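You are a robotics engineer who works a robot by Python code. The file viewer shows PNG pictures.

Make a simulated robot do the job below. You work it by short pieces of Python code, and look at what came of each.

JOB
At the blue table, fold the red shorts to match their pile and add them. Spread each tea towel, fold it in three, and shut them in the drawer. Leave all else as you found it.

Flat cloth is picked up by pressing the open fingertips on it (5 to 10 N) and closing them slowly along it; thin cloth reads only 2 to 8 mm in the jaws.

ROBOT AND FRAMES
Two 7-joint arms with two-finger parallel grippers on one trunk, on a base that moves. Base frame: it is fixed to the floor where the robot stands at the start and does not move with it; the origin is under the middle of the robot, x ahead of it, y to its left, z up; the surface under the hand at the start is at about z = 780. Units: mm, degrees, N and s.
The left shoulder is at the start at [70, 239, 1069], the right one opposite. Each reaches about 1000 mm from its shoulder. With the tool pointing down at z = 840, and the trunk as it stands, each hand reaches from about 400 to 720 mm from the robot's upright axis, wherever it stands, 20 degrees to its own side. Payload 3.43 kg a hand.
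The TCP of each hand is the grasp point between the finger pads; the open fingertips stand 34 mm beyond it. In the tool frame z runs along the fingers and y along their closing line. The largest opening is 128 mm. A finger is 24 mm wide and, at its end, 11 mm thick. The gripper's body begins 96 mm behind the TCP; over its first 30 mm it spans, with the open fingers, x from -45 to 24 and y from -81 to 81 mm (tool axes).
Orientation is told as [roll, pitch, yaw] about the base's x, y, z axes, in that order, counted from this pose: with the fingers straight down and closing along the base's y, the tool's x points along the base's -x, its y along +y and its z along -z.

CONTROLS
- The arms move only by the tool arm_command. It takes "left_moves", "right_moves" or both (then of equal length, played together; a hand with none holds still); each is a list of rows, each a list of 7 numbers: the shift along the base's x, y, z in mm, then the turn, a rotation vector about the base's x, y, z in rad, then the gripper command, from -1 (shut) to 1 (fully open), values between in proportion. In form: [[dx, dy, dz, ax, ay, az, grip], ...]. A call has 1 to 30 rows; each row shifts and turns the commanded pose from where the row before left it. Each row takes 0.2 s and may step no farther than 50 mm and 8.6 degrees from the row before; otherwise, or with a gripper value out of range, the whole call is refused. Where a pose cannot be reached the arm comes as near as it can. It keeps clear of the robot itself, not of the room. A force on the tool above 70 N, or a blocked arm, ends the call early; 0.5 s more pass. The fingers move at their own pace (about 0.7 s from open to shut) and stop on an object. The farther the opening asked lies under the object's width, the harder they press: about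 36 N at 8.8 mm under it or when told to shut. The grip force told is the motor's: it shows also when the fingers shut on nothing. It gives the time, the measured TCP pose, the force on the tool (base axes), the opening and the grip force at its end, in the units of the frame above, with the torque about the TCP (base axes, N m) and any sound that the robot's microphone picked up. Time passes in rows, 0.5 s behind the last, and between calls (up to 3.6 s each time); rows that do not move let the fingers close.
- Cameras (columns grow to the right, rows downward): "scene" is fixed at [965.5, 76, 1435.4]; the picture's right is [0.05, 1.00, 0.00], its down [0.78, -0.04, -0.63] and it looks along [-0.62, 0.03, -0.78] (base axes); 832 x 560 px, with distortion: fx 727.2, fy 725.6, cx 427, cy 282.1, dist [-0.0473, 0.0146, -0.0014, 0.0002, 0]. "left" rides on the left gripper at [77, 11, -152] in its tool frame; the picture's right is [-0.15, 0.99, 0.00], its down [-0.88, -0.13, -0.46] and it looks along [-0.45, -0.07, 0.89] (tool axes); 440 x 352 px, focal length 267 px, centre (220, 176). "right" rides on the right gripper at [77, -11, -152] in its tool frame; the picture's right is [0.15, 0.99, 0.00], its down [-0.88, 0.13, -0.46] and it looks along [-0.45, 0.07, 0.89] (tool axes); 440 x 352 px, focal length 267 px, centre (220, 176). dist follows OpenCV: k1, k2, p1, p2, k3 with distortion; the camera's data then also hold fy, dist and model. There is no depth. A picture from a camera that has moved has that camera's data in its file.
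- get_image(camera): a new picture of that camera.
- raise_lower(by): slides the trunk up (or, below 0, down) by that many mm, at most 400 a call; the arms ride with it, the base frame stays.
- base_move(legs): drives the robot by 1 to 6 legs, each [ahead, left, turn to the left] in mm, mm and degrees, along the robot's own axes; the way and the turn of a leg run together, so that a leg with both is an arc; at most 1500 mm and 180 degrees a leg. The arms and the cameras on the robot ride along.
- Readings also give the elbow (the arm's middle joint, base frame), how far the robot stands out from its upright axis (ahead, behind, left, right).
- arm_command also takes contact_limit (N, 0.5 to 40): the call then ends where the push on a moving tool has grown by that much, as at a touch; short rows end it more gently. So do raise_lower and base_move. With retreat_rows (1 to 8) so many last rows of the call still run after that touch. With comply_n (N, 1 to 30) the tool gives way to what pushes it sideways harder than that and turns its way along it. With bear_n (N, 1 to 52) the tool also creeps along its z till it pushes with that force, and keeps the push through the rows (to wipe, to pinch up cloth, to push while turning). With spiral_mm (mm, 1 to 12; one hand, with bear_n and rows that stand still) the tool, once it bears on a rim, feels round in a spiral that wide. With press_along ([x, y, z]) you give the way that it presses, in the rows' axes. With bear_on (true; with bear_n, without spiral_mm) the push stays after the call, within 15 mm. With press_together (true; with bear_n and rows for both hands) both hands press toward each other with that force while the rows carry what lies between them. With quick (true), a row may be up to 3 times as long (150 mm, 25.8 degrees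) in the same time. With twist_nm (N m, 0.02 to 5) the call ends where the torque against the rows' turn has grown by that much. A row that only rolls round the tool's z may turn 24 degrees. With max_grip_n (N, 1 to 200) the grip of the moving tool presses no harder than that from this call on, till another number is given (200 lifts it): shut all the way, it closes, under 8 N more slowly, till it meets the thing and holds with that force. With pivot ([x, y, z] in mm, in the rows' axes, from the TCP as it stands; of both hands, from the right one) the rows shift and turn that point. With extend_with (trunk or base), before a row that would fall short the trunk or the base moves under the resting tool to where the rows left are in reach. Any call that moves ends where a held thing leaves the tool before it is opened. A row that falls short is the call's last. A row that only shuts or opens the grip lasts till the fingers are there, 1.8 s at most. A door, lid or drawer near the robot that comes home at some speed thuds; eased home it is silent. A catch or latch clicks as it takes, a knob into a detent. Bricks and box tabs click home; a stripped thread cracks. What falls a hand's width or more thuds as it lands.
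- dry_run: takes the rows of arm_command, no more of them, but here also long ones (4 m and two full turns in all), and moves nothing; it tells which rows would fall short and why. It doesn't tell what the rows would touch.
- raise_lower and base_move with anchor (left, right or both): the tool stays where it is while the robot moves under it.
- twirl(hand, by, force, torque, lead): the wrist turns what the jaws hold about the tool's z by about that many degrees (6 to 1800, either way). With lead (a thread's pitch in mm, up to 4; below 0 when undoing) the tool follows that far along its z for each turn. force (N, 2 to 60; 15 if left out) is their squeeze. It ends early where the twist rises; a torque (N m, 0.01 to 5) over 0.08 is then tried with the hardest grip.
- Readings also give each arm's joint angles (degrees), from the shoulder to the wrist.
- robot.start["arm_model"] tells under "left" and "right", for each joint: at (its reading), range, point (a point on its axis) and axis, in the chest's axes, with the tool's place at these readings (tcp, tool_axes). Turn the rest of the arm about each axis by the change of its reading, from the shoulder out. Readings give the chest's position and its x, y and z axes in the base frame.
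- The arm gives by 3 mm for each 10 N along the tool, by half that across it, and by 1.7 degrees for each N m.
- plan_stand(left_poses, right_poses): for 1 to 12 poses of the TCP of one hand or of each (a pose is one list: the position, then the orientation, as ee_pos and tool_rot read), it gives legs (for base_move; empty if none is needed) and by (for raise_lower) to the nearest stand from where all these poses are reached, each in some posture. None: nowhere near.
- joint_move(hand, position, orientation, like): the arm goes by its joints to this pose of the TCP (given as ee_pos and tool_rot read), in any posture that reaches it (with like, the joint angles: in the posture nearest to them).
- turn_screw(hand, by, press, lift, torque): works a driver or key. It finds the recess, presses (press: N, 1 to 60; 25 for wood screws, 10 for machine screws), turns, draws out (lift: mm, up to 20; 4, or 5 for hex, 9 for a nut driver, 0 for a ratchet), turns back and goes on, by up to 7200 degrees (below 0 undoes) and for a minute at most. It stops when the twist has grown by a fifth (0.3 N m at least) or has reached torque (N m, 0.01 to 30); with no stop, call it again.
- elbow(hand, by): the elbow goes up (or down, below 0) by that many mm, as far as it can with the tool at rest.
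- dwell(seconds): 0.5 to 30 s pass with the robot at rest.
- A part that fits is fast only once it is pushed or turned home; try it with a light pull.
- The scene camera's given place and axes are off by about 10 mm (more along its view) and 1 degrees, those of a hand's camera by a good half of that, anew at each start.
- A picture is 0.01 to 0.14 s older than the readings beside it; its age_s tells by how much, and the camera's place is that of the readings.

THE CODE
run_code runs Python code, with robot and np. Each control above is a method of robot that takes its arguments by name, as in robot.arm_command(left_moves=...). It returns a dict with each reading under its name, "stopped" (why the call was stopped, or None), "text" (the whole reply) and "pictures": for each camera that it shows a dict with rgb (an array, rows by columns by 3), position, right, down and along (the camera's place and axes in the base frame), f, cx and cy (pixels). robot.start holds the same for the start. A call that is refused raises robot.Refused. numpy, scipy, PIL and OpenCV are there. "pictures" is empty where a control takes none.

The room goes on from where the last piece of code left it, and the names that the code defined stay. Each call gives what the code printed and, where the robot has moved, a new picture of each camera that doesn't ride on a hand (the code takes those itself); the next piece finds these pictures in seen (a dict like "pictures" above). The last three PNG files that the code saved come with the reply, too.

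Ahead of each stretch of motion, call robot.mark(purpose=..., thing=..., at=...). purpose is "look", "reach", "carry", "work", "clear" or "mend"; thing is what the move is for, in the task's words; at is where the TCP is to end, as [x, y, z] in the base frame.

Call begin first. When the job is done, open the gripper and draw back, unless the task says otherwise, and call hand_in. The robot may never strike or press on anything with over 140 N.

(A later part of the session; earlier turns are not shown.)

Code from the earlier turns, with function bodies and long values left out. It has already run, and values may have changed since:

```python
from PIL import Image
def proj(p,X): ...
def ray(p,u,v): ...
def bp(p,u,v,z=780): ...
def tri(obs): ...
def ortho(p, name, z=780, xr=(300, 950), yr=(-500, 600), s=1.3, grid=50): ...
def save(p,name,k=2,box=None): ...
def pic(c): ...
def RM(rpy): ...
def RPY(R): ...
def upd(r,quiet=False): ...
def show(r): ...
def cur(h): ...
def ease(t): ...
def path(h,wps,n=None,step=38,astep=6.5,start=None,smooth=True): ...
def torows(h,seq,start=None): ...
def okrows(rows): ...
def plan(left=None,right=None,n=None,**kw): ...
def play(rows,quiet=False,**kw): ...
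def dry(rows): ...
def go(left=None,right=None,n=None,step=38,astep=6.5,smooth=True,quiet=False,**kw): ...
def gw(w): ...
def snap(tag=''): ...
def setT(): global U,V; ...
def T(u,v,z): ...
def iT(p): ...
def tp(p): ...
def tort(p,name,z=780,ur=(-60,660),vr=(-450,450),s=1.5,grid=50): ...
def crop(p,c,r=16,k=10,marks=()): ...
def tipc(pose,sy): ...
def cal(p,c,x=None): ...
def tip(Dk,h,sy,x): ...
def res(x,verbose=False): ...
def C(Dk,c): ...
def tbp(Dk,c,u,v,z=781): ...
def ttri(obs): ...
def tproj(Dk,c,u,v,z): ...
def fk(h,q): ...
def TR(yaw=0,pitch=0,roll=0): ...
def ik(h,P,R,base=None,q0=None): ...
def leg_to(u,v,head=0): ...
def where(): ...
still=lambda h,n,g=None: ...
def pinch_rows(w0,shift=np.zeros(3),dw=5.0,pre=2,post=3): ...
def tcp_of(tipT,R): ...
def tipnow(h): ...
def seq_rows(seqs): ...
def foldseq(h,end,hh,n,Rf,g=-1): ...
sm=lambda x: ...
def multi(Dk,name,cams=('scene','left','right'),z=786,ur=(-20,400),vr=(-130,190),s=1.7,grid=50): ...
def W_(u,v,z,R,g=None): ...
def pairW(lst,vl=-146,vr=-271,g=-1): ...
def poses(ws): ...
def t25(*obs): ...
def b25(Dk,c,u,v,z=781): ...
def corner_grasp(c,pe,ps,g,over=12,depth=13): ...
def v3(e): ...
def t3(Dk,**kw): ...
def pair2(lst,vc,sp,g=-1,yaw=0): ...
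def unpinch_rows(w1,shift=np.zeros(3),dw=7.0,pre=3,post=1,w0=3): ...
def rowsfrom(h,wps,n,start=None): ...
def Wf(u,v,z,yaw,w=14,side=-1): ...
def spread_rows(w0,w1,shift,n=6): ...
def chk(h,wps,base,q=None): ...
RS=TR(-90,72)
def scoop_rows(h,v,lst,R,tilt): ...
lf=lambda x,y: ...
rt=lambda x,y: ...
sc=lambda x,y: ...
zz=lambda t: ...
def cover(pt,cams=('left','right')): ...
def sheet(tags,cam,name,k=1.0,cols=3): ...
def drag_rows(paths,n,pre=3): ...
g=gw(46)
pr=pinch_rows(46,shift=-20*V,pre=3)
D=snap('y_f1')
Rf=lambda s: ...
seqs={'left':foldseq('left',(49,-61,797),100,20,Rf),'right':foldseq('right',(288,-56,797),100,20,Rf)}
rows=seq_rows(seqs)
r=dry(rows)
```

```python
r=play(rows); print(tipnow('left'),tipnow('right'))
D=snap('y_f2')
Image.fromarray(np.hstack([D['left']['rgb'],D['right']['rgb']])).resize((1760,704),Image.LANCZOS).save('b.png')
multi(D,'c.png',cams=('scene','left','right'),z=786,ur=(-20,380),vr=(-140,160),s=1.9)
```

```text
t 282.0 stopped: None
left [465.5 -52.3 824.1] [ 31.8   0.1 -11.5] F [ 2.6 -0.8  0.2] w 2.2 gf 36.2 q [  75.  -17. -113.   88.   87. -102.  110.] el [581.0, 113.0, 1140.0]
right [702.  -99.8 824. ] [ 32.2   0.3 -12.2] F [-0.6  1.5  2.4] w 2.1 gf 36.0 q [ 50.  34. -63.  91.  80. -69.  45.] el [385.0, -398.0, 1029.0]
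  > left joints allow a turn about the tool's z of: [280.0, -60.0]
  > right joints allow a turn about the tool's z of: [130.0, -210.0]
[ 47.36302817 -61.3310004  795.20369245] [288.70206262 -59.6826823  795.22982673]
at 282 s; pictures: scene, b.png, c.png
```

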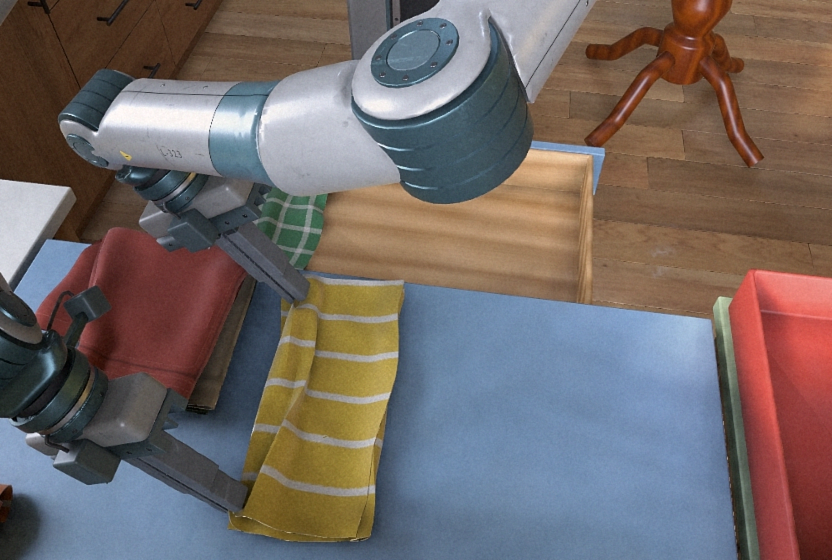

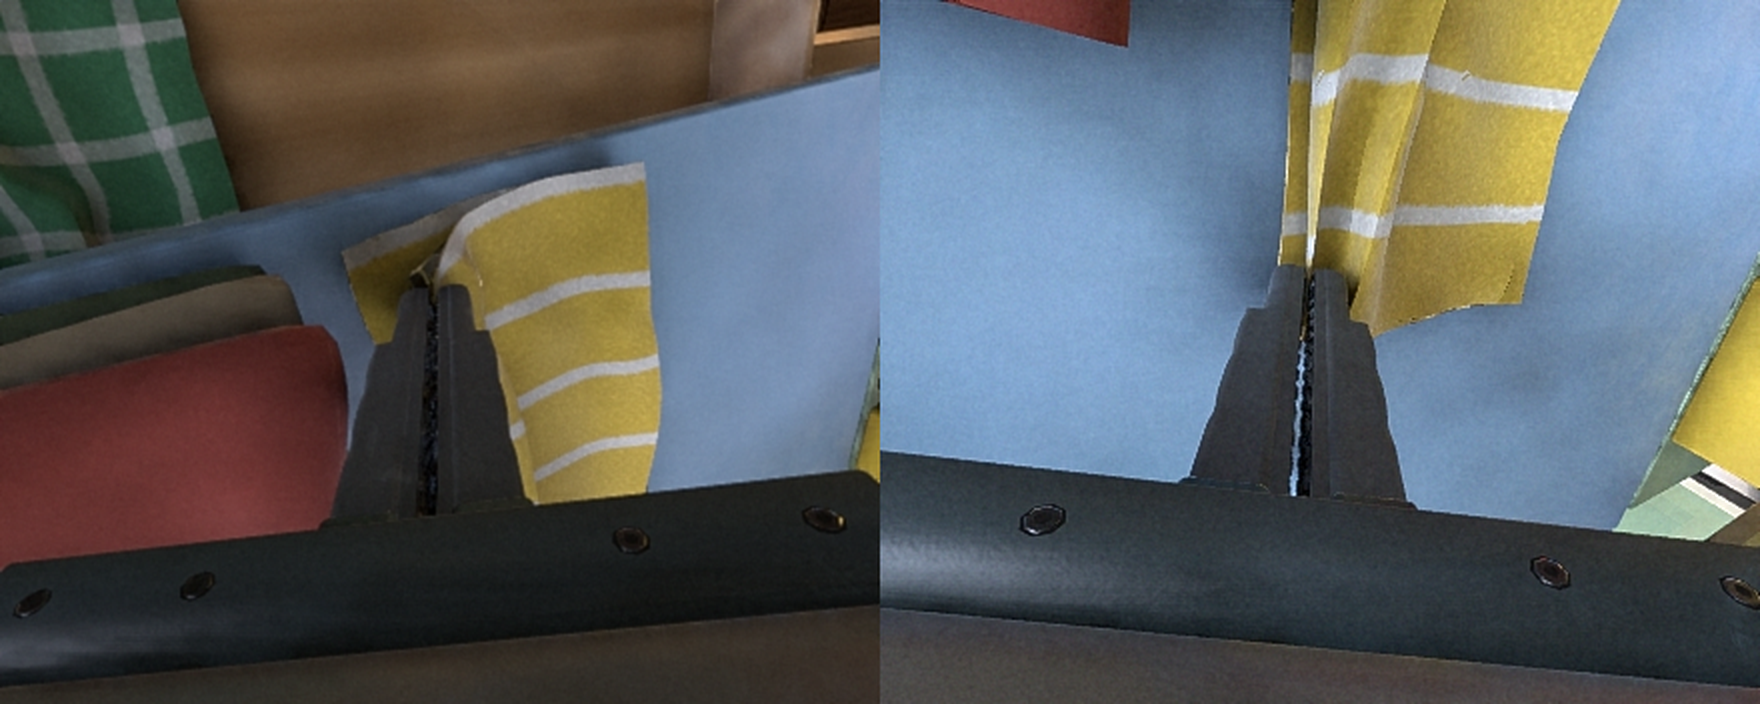

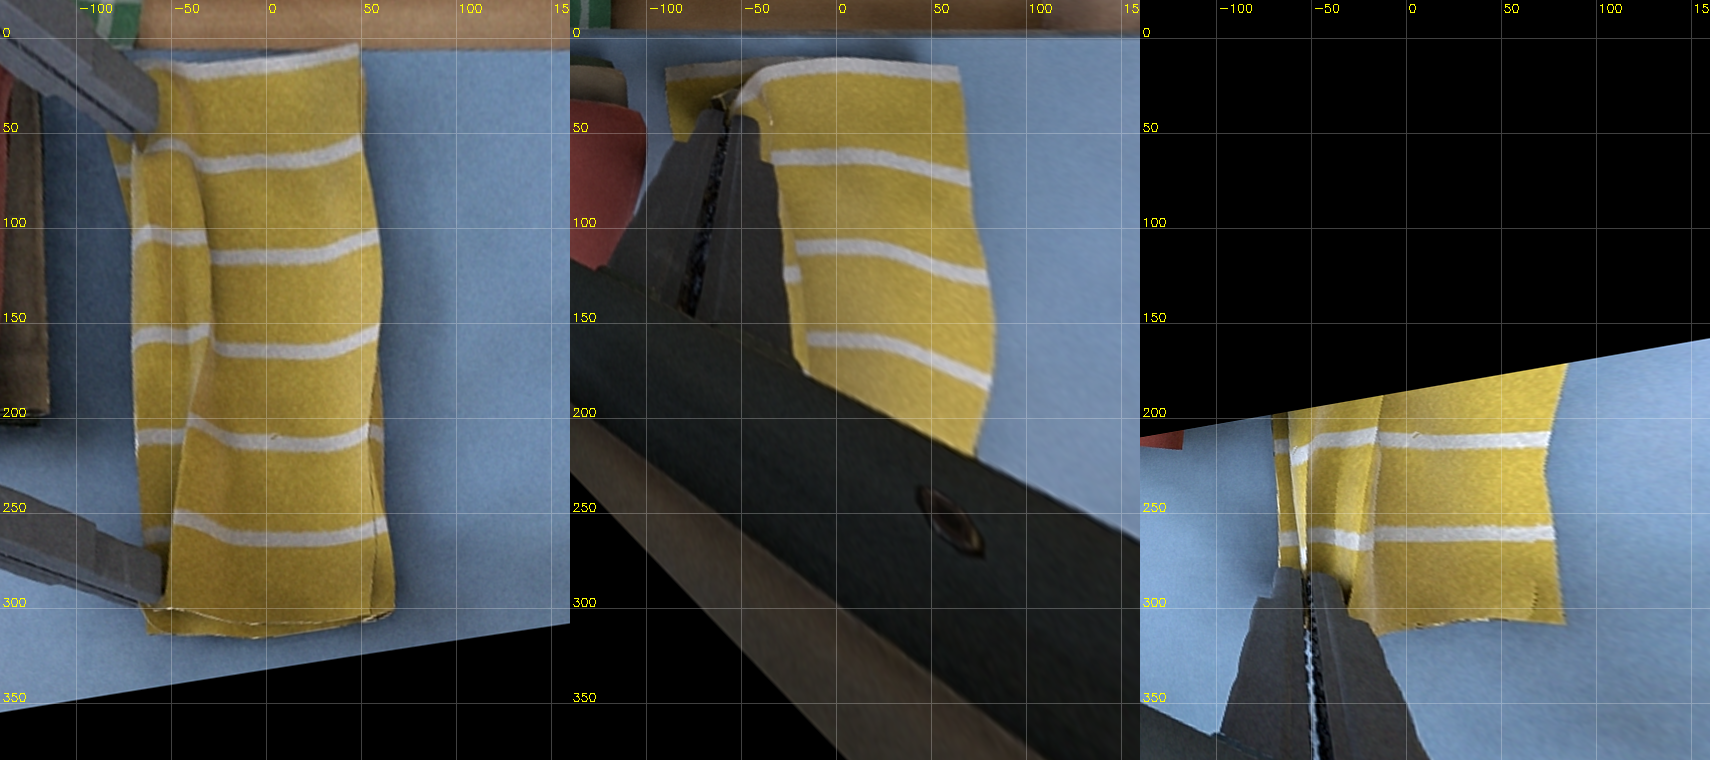

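```python
robot.mark(purpose='clear',thing='yellow tea towel',at=list(map(float,W_(58,-20,850,TR())[0])))
R32=TR(0,0,32); seqs={}
for h,dv,uu in (('left',-6,58),('right',-2,245)):
    t=tipnow(h); p,R=cur(h)
    s0=[(p+dv*V*0.5,R,-1),(p+dv*V,R,-1),(p+dv*V,R,gw(22)),(p+dv*V,R,gw(22))]
    w=[W_(t[0],t[1]+dv-16,812,R32,gw(22)),W_(t[0],t[1]+dv-24,842,TR(0,0,26),gw(26)),W_((t[0]+uu)/2,-55,858,TR(0,0,12),gw(55)),W_(uu,-8,838,TR(),gw(78))]
    seqs[h]=s0+path(h,w,n=13,start=s0[-1])
rows=seq_rows(seqs); r=dry(rows)
if 'every row' in r['text']:
    r=play(rows); print(tipnow('left'),tipnow('right'))
    D=snap('y_f3')
    Image.fromarray(np.hstack([D['left']['rgb'],D['right']['rgb']])).resize((1760,704),Image.LANCZOS).save('b.png')
    multi(D,'c.png',cams=('scene','left','right'),z=786,ur=(-20,380),vr=(-140,160),s=1.9)
```

```text
17 rows: every row is in reach
t 286.8 stopped: None
left [490.4  16.5 872.3] [  0.1  -0.1 -11.8] F [ 0.3 -0.2 -0.1] w 78.4 gf 0.0 q [  78.   11. -103.  122.   72.  -84.  114.] el [653.0, 307.0, 1158.0]
right [673.6 -19.8 871.5] [ -0.3  -0.2 -11.5] F [0.9 0.  1. ] w 78.4 gf 0.1 q [ 64.  18. -77.  97.  66. -98.  75.] el [490.0, -303.0, 1080.0]
  > left joints allow a turn about the tool's z of: [290.0, -70.0]
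  > right joints allow a turn about the tool's z of: [110.0, -250.0]
[ 57.96632835  -6.76804172 838.30010357] [244.78098274  -5.40004215 837.5006732 ]
at 287 s; pictures: scene, b.png, c.png
```

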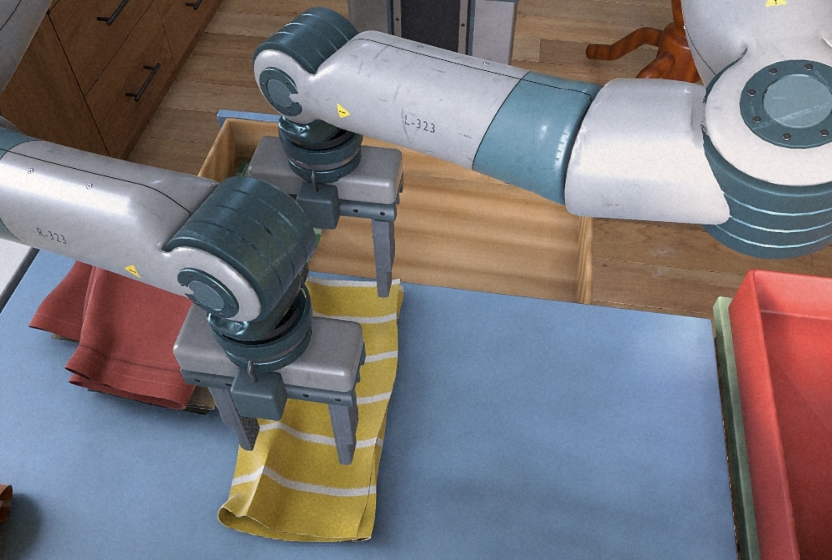

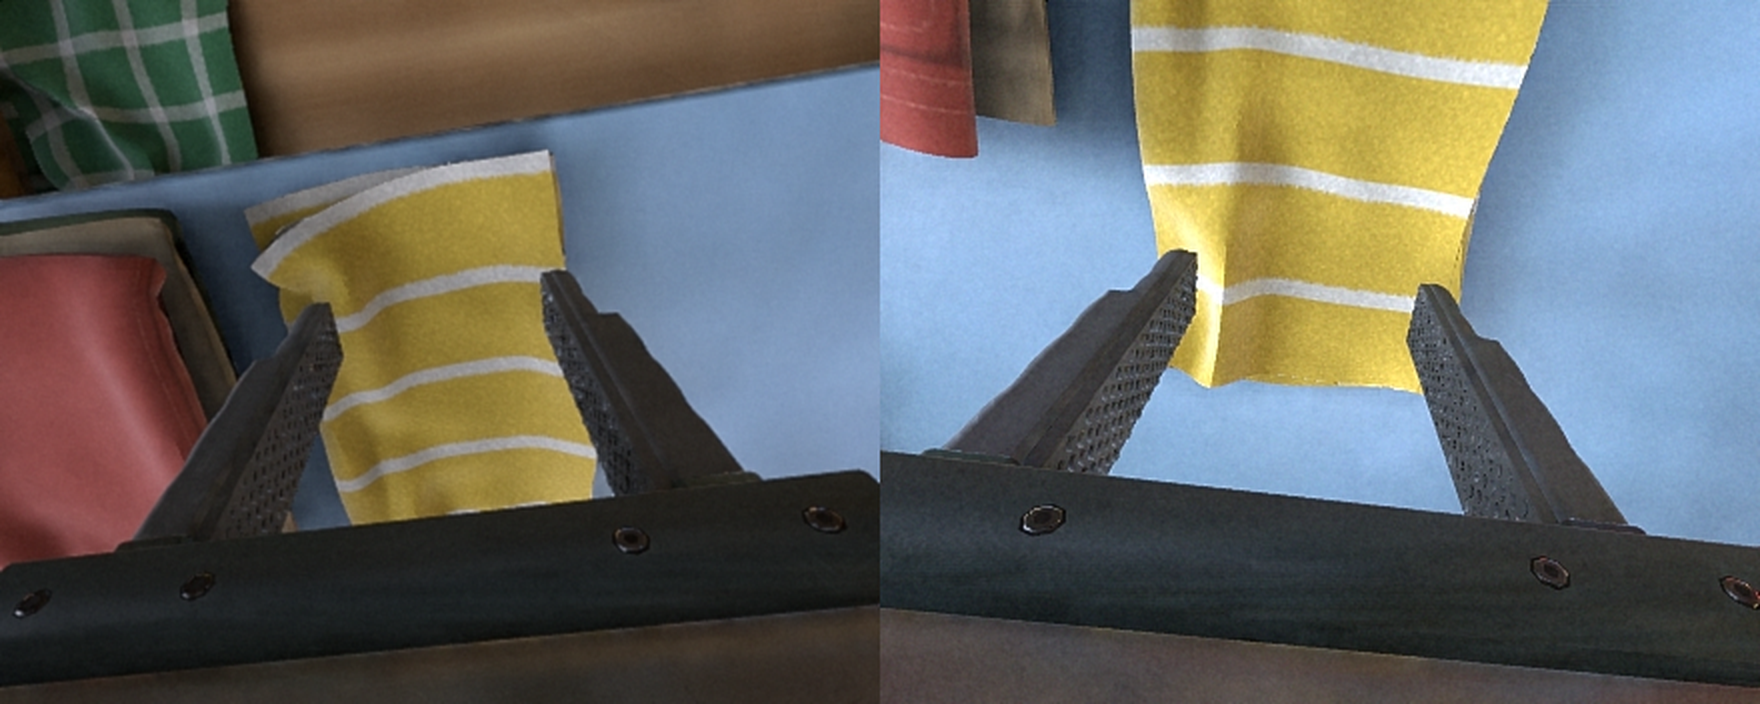

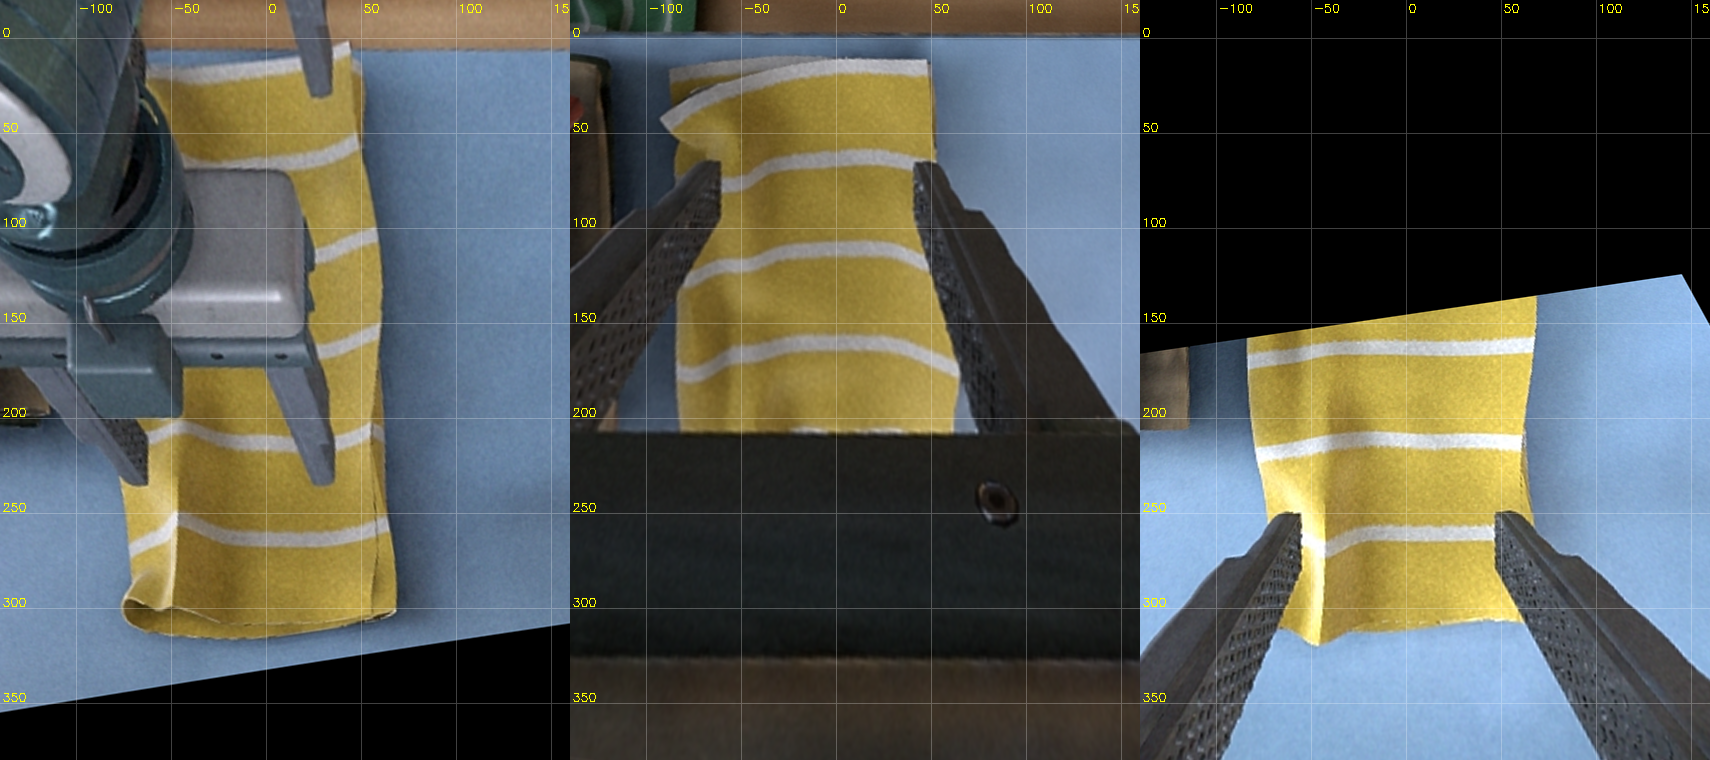

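```python
g=gw(78)
robot.mark(purpose='carry',thing='yellow tea towel',at=list(map(float,W_(8,180,783,TR())[0])))
rows0=plan(left=[W_(57,-15,810,TR(),g),W_(57,-16,785.5,TR(),g)],right=[W_(245,-7,810,TR(),g),W_(245,-7,785.5,TR(),g)],step=14)
test=plan(left=[W_(57,-16,785,TR(),g),W_(45,90,785,TR(),g),W_(8,180,785,TR(),g)],right=[W_(245,-7,785,TR(),g),W_(233,94,785,TR(),g),W_(196,180,785,TR(),g)])
r=dry(test)
if 'every row' in r['text']:
    r=play(rows0,quiet=True); print(tipnow('left'),tipnow('right'),r['left_force'],r['right_force'])
    rows=drag_rows({'left':[(42,90),(8,180)],'right':[(231,94),(197,180)]},14,pre=4)
    r=play(rows,bear_n=6.5); print(tipnow('left'),tipnow('right'))
    D=snap('y_s1')
    Image.fromarray(np.hstack([D['left']['rgb'],D['right']['rgb']])).resize((1760,704),Image.LANCZOS).save('b.png')
    multi(D,'c.png',cams=('scene','left','right'),z=784,ur=(-80,320),vr=(30,330),s=1.9)
```

```text
8 rows: every row is in reach
[ 56.87215171 -16.01176342 785.30020714] [245.25996043  -7.02118159 786.3013464 ] [0.9, 0.4, 0.3] [0.3, 0.2, 1.7]
t 292.3 stopped: None
left [480.7 208.9 817.3] [ -0.2  -0.3 -11.9] F [ 1.  -1.5  6.6] w 78.3 gf 0.0 q [  72.   38. -114.  139.   54.  -80.  108.] el [613.0, 508.0, 1134.0]
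right [665.5 172.5 817.8] [ -0.1   0.4 -11.5] F [ 1.  -1.4  5.7] w 77.5 gf 0.3 q [ 60.  -5. -81.  79.  58. -95.  80.] el [515.0, -131.0, 1046.0]
  > left joints allow a turn about the tool's z of: [300.0, -90.0]
  > right joints allow a turn about the tool's z of: [110.0, -260.0]
[  9.56975323 179.48884994 783.3006732 ] [197.49682596 181.3793653  783.80088034]
at 292 s; pictures: scene, b.png, c.png
```

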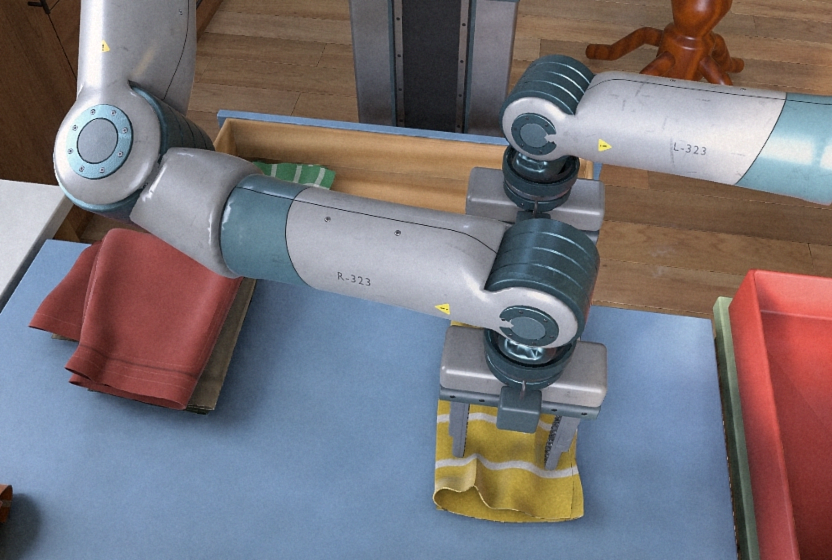

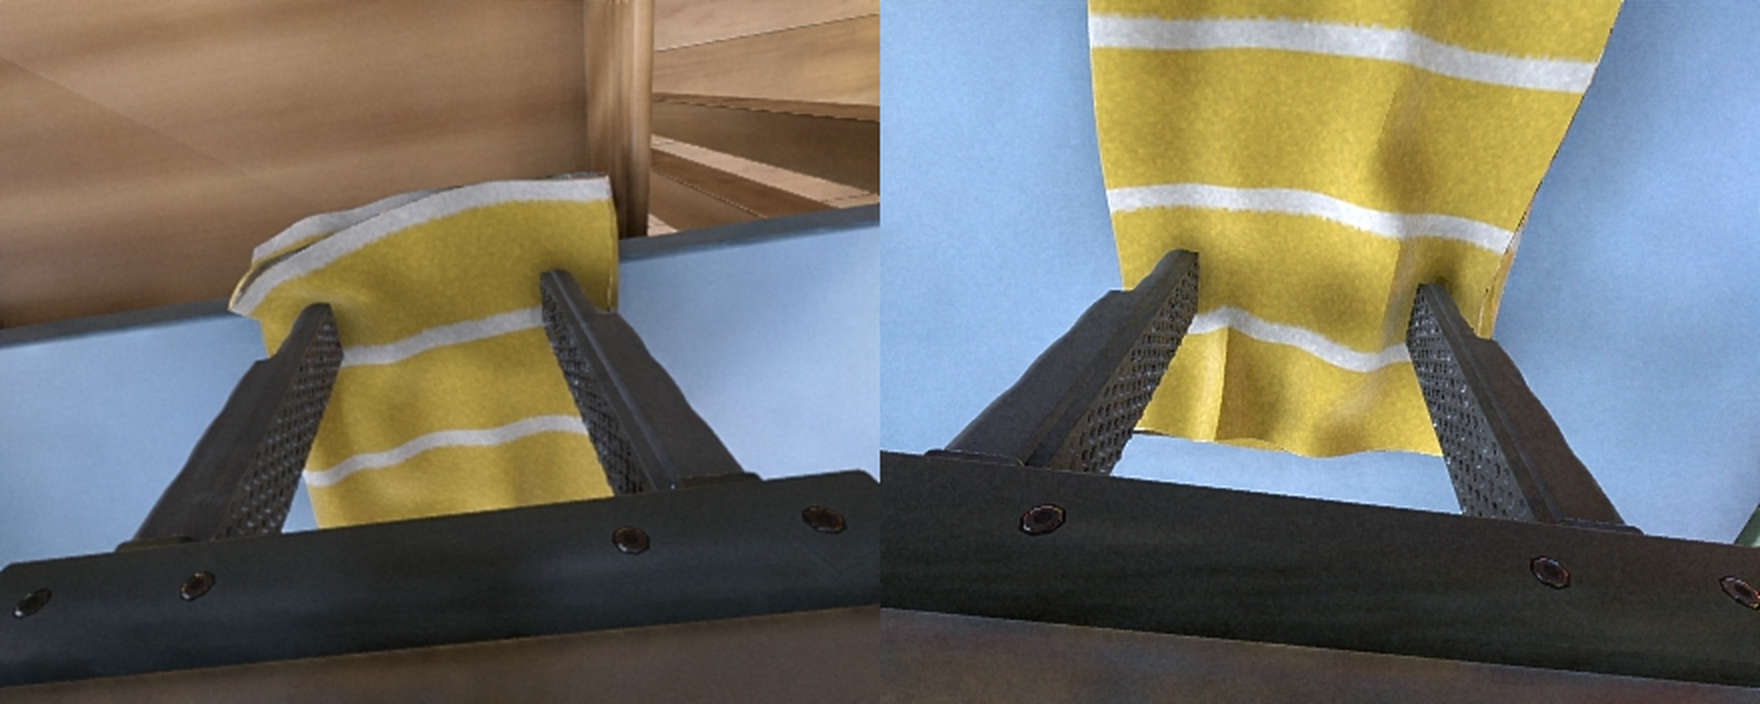

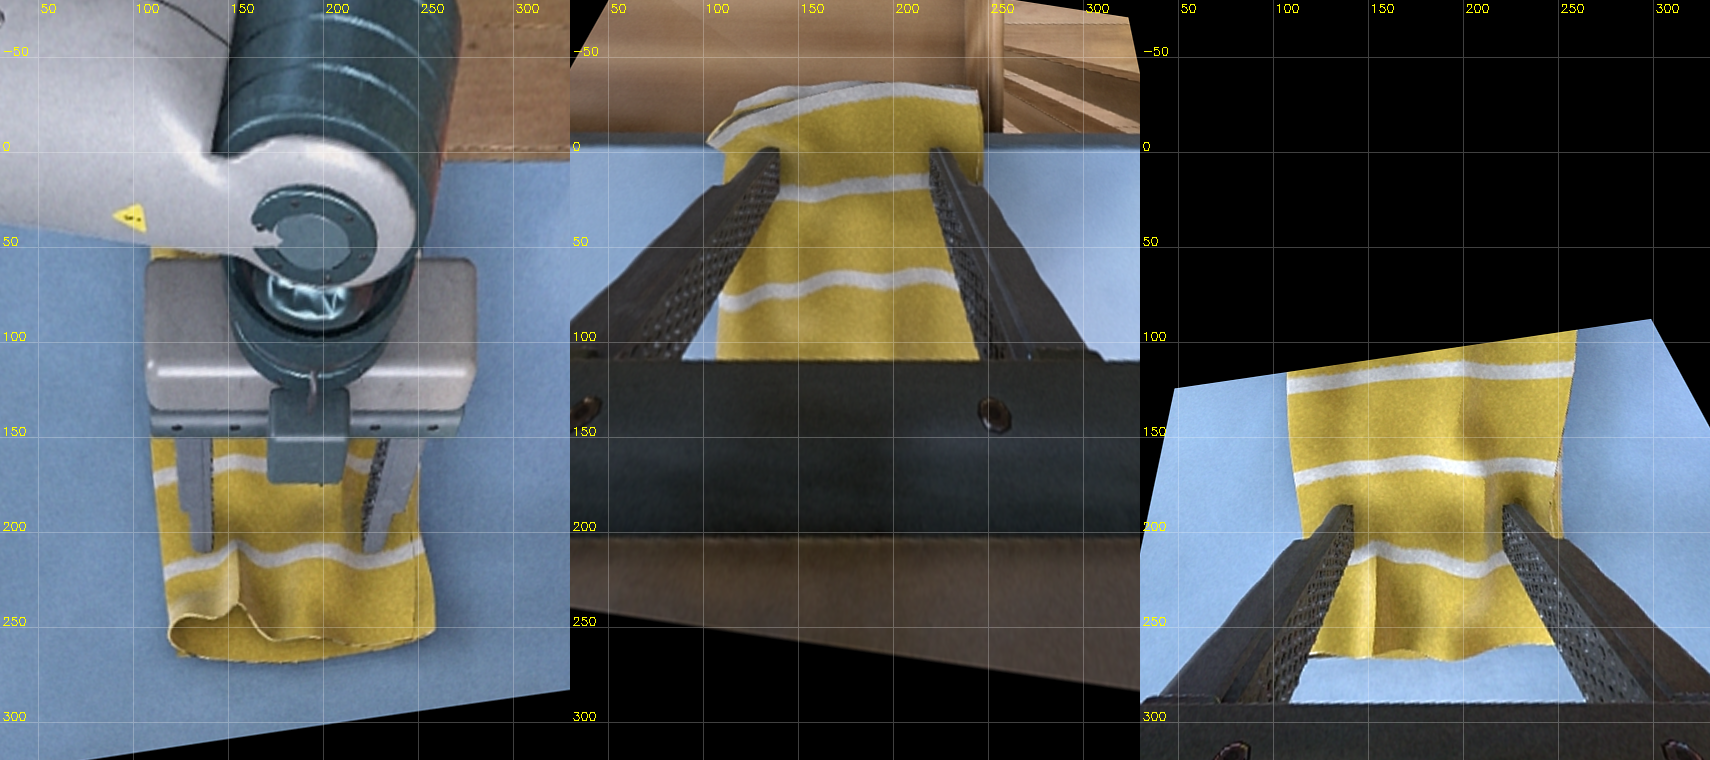

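```python
robot.mark(purpose='reach',thing='yellow tea towel',at=list(map(float,W_(-6,180,781,RS)[0])))
rows=plan(left=[W_(10,179,812,TR(),g),W_(70,160,850,TR(-30,15),g),W_(268,88,850,TR(-90,64),gw(76))],
          right=[W_(198,181,812,TR(),g),W_(225,70,870,TR(),gw(70)),W_(275,-130,900,TR(),gw(64))])
r=dry(rows)
if 'every row' in r['text']:
    r=play(rows,quiet=True); print(r['stopped']); D1=snap('y_d0')
    r=robot.base_move(legs=[leg_to(-660,115,0)]); upd(r); where(); print(tipnow('left'),tipnow('right'))
    D=snap('y_d1')
    Image.fromarray(np.hstack([D['left']['rgb'],D['right']['rgb']])).resize((1760,704),Image.LANCZOS).save('b.png')
    save(D['scene'],'a.png',3,box=(300,200,700,560))
    Image.fromarray(np.hstack([D1['left']['rgb'],D1['right']['rgb']])).resize((1760,704),Image.LANCZOS).save('c.png')
```

```text
18 rows: every row is in reach
None
t 299.4 stopped: None
left [376.1 229.  863.1] [ 6.420e+01 -1.000e-01 -1.015e+02] F [ 2.2 -1.6 -2.3] w 75.4 gf 0.0 q [  84.    9. -140.  122.    7. -102.   51.] el [351.0, 455.0, 1183.0]
right [367.3   5.9 932.1] [  0.4   0.  -12.2] F [ 0.6 -0.3  0.6] w 64.5 gf 0.0 q [  68.   32.  -70.  102.   73. -100.   65.] el [136.0, -239.0, 1118.9]
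base [-659.4  111.5] 0.0 chest z 1253.8 ('left', array([-97.1, 178.1, 863.1]), 'el', array([-168.,  394., 1183.])) ('right', array([-60.5, -42.2, 932.1]), 'el', array([-237., -329., 1119.]))
[-66.49984183 178.16000498 848.30216516] [-60.48382751 -41.93280326 898.10082856]
at 299 s; pictures: scene, b.png, a.png, c.png
```

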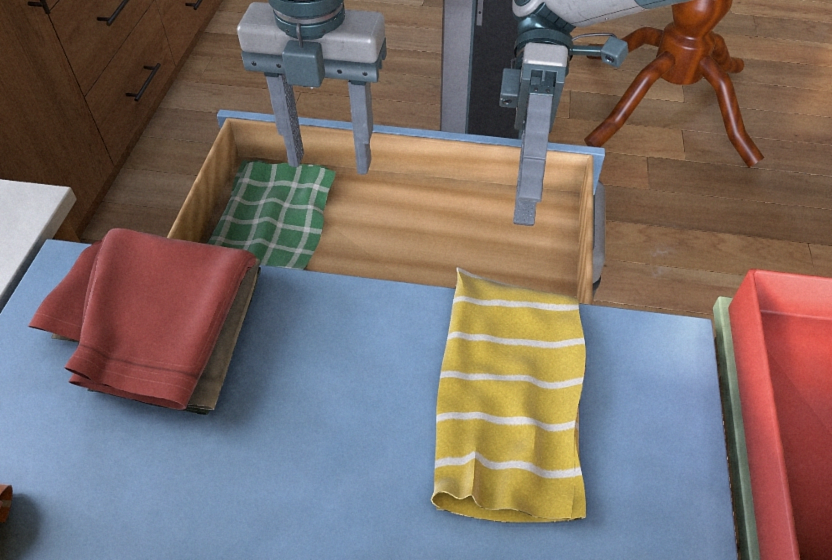

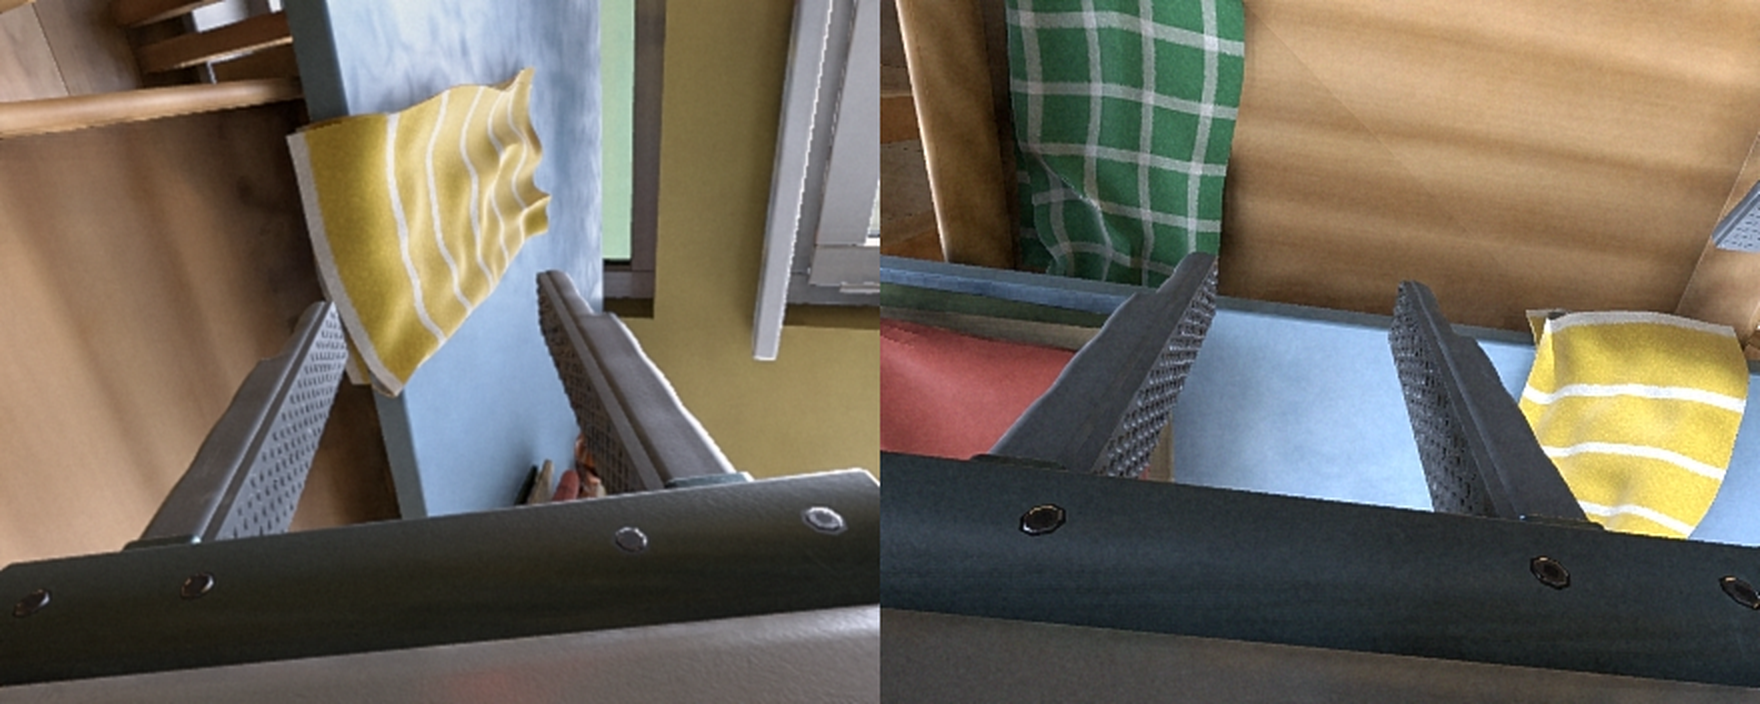

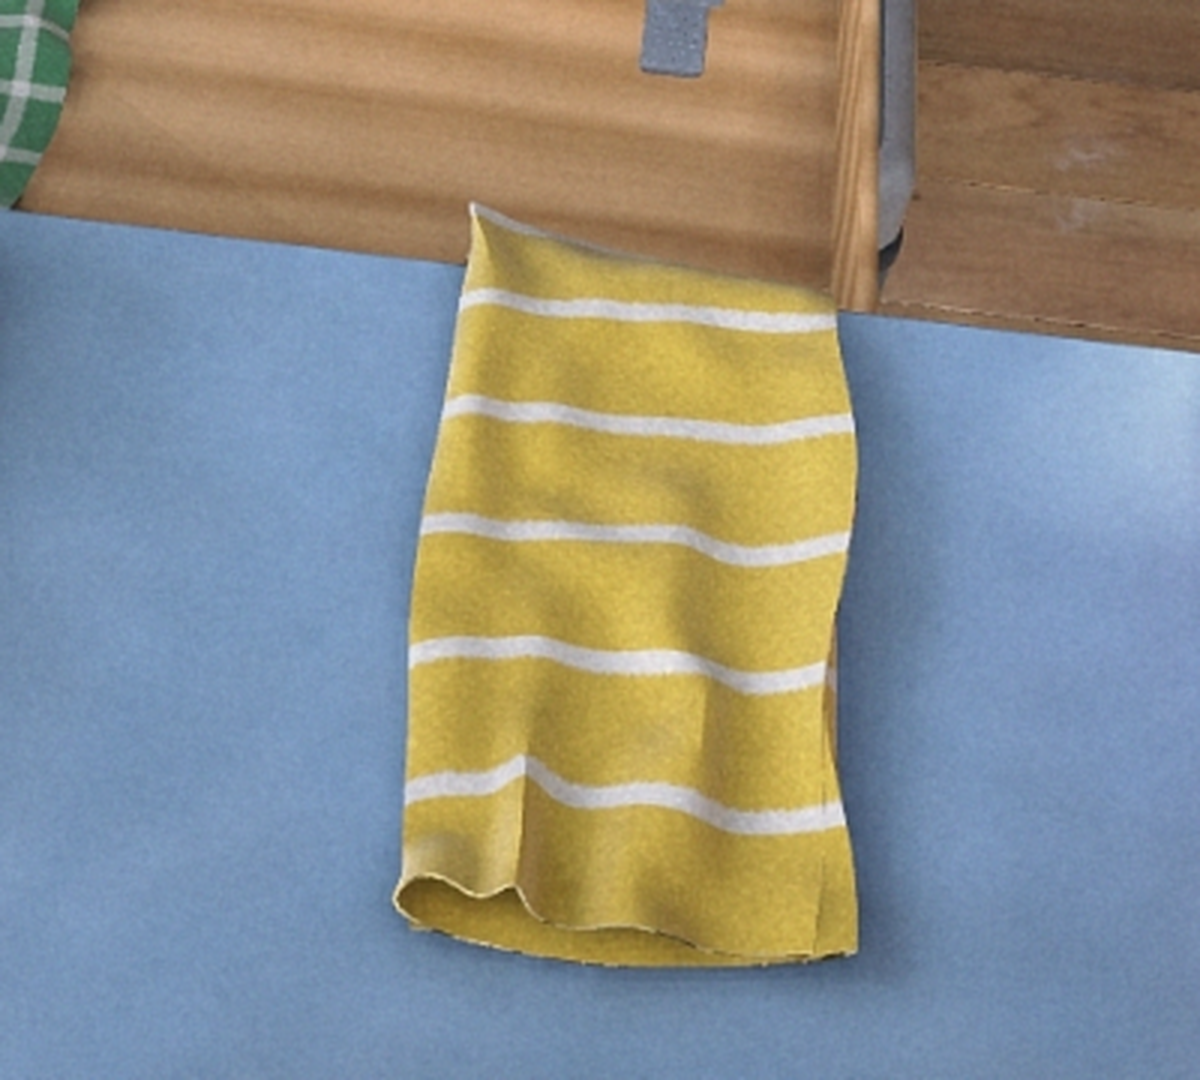

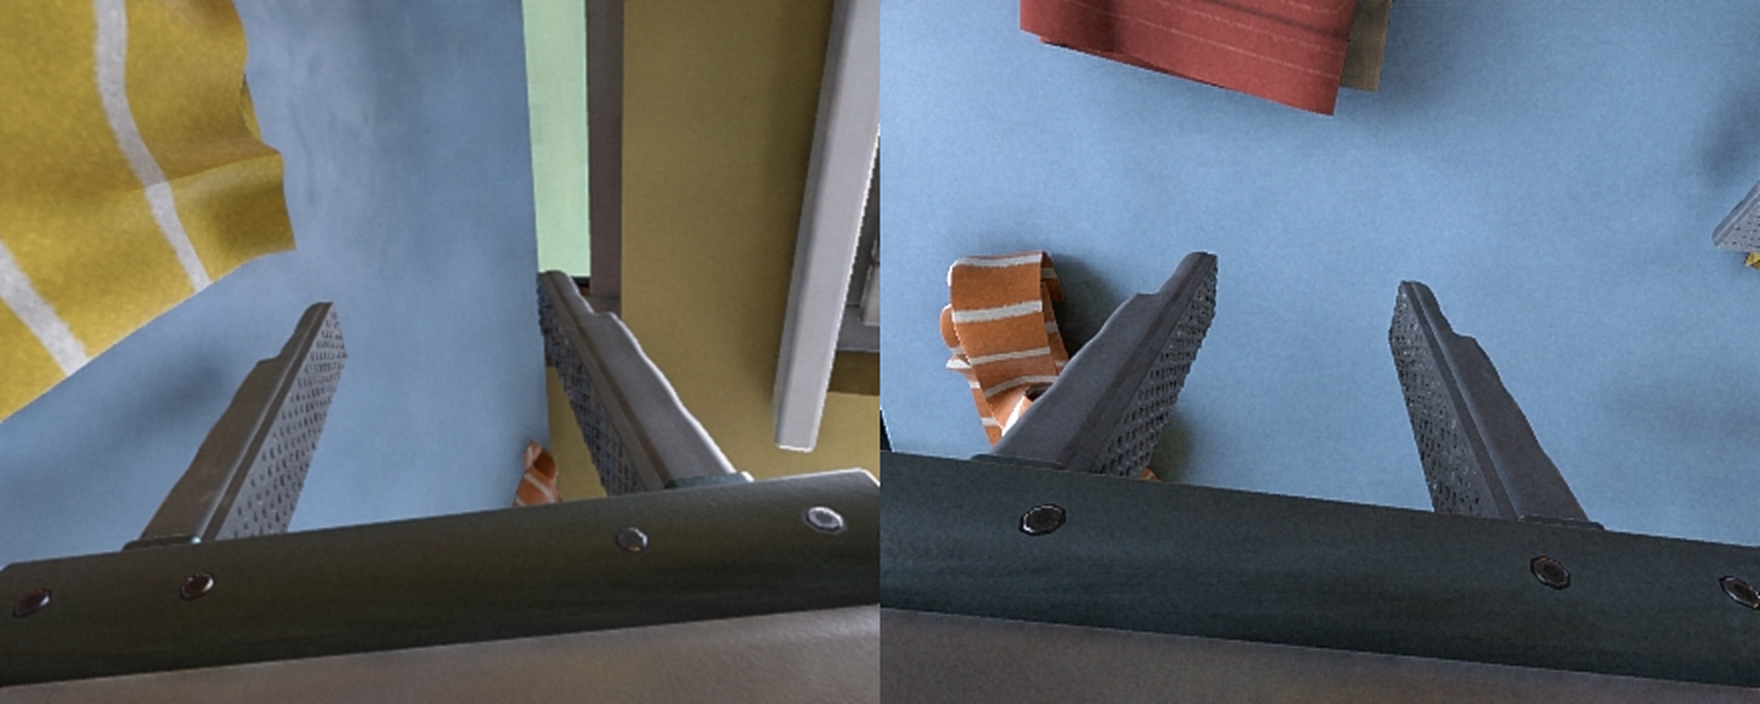

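```python
print(ttri([(D,'left',287/2,135/2),(D,'right',(1732-880)/2,327/2)]))
print(ttri([(D,'left',354/2,385/2),(D,'right',(1526-880)/2,310/2)]))
print(ttri([(D,'left',397/2,397/2),(D,'right',(1545-880)/2,318/2),(D,'scene',300+473/3,200+203/3)]))
```

```text
(array([-23.5, 245.5, 759.3]), [array([-0.1,  0.1]), array([0.1, 0.1])])
(array([-17.2, 106.5, 756.8]), [array([ 0.3, -0.3]), array([-0.1, -0.3])])
(array([-23.2, 106.3, 788.2]), [array([-1.2, -0.3]), array([1., 1.]), array([-1.3, -0.5])])
at 299 s; pictures: none, as the robot has not moved
```

```python
vy=177
rows=plan(left=[W_(-62,vy,815,TR(-90,69),gw(76)),W_(-46,vy,792,RS,gw(76)),W_(14,vy,776,RS,gw(76))],step=22)
r=dry(rows)
if 'every row' in r['text']:
    r=play(rows,quiet=True); print(tipnow('left'))
    D0=snap('y_d2')
    SC2=[(7,743,74),(3,749,64),(-2,755,54),(-5,763,40),(-6,770,26),(-6,776,13),(-6,779.5,3)]
    r=play(scoop_rows('left',vy,SC2,RS,72)); print(tipnow('left'))
    D=snap('y_d3')
    Image.fromarray(np.hstack([D0['left']['rgb'],D['left']['rgb']])).resize((1760,704),Image.LANCZOS).save('b.png')
```

```text
6 rows: every row is in reach
[ 14.67451171 175.46150587 775.08062894]
t 309.1 stopped: None
left [433.3 216.3 792. ] [ 7.230e+01 -1.000e-01 -1.017e+02] F [ 3.9 -2.5 -0.2] w 4.8 gf 8.3 q [  64.   17. -125.  102.  -17.  -93.   34.] el [310.0, 524.0, 1056.0]
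right [368.2   5.7 931.4] [  0.4   0.1 -12.2] F [0.3 0.7 0.3] w 64.5 gf 0.1 q [  67.   32.  -70.  101.   72. -100.   65.] el [136.0, -239.0, 1118.9]
  > left joints allow a turn about the tool's z of: [220.0, -230.0]
[ -6.13314994 177.2242421  781.66289167]
at 309 s; pictures: scene, b.png
```

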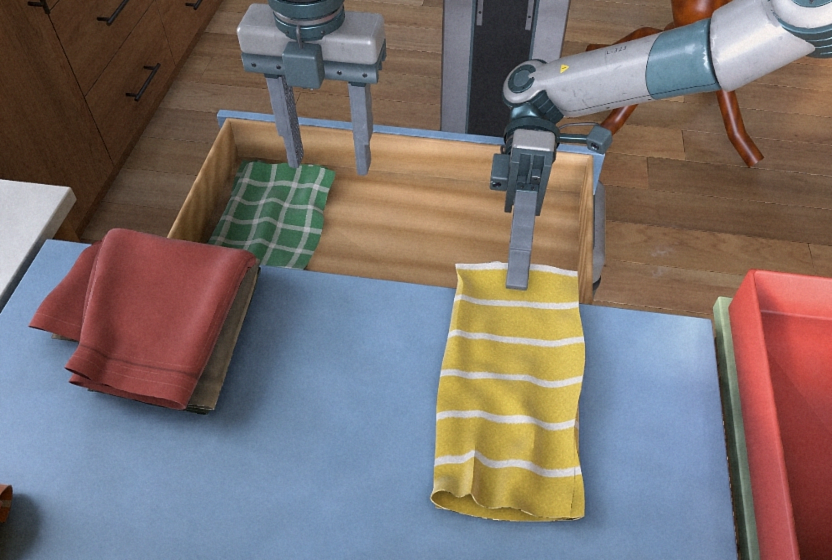

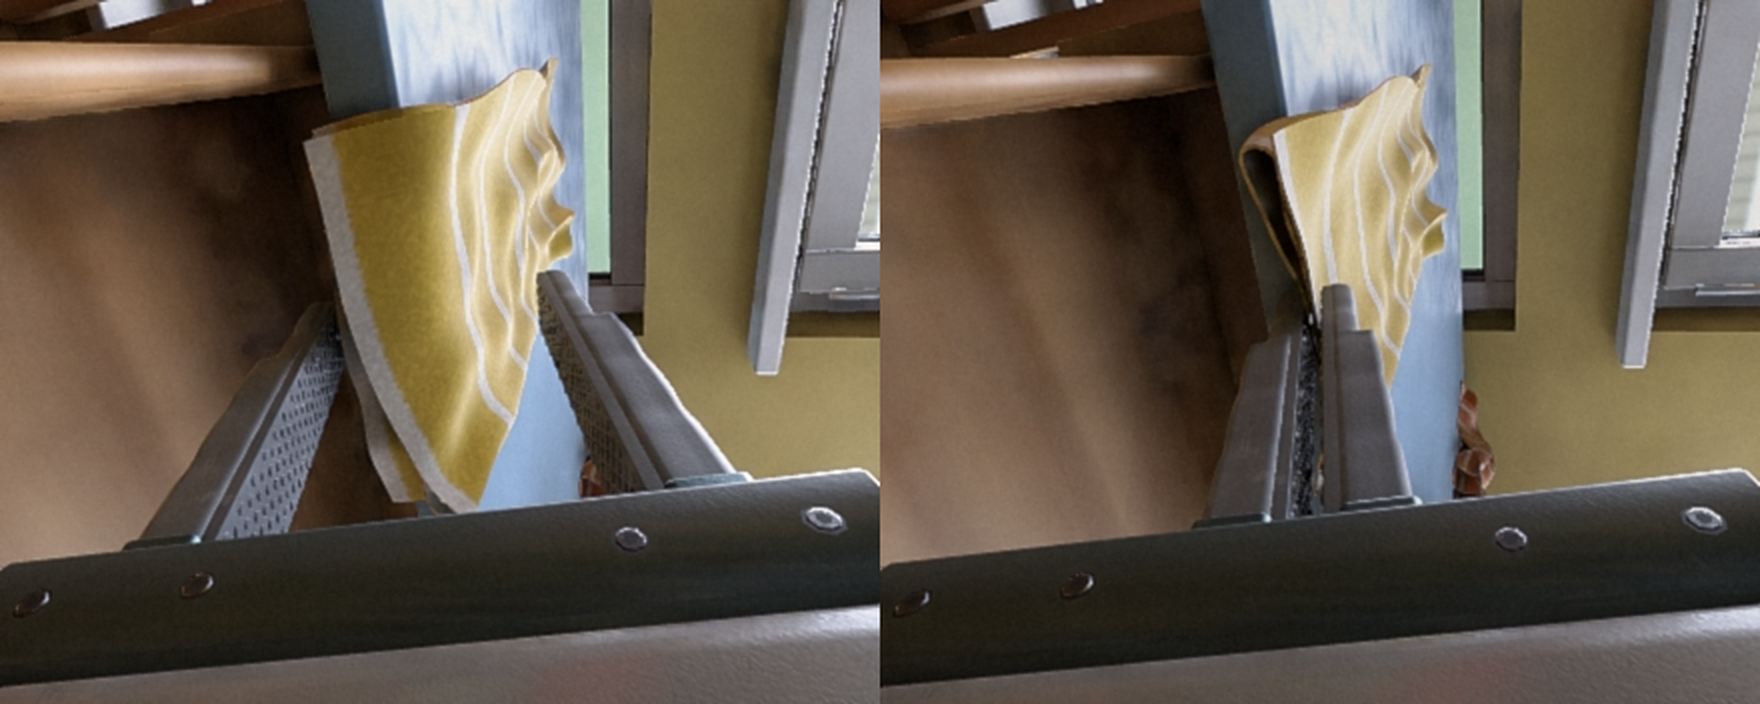

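```python
robot.mark(purpose='carry',thing='yellow tea towel',at=list(map(float,W_(-238,163,704,TR(-90,15))[0])))
P1=[(-50,168,782,64),(-105,162,766,51),(-145,160,744,41),(-168,160,722,32)]
rows=plan(left=[W_(u,v,z,TR(-90,t),-1) for u,v,z,t in P1],step=15,astep=3.6)
r=dry(rows)
if 'every row' in r['text']:
    r=play(rows); print(tipnow('left'))
    D=snap('y_d4')
    Image.fromarray(np.hstack([D['left']['rgb'],D['right']['rgb']])).resize((1760,704),Image.LANCZOS).save('b.png')
    save(D['scene'],'a.png',3,box=(300,100,700,460))
```

```text
12 rows: every row is in reach
t 312.0 stopped: None
left [285.5 229.7 750.7] [  32.    -0.2 -101.7] F [ 1.  -0.1 -1.6] w 4.5 gf 7.7 q [  63.   20. -115.  119.   20.  -88.   24.] el [307.0, 544.0, 1054.0]
right [368.3   5.8 931.4] [  0.4   0.1 -12.2] F [0.5 1.  0.1] w 64.5 gf 0.0 q [  67.   32.  -70.  101.   73. -100.   65.] el [136.0, -239.0, 1118.9]
  > left joints allow a turn about the tool's z of: [230.0, -240.0]
[-167.95286649  160.29125902  721.8665404 ]
at 312 s; pictures: scene, b.png, a.png
```

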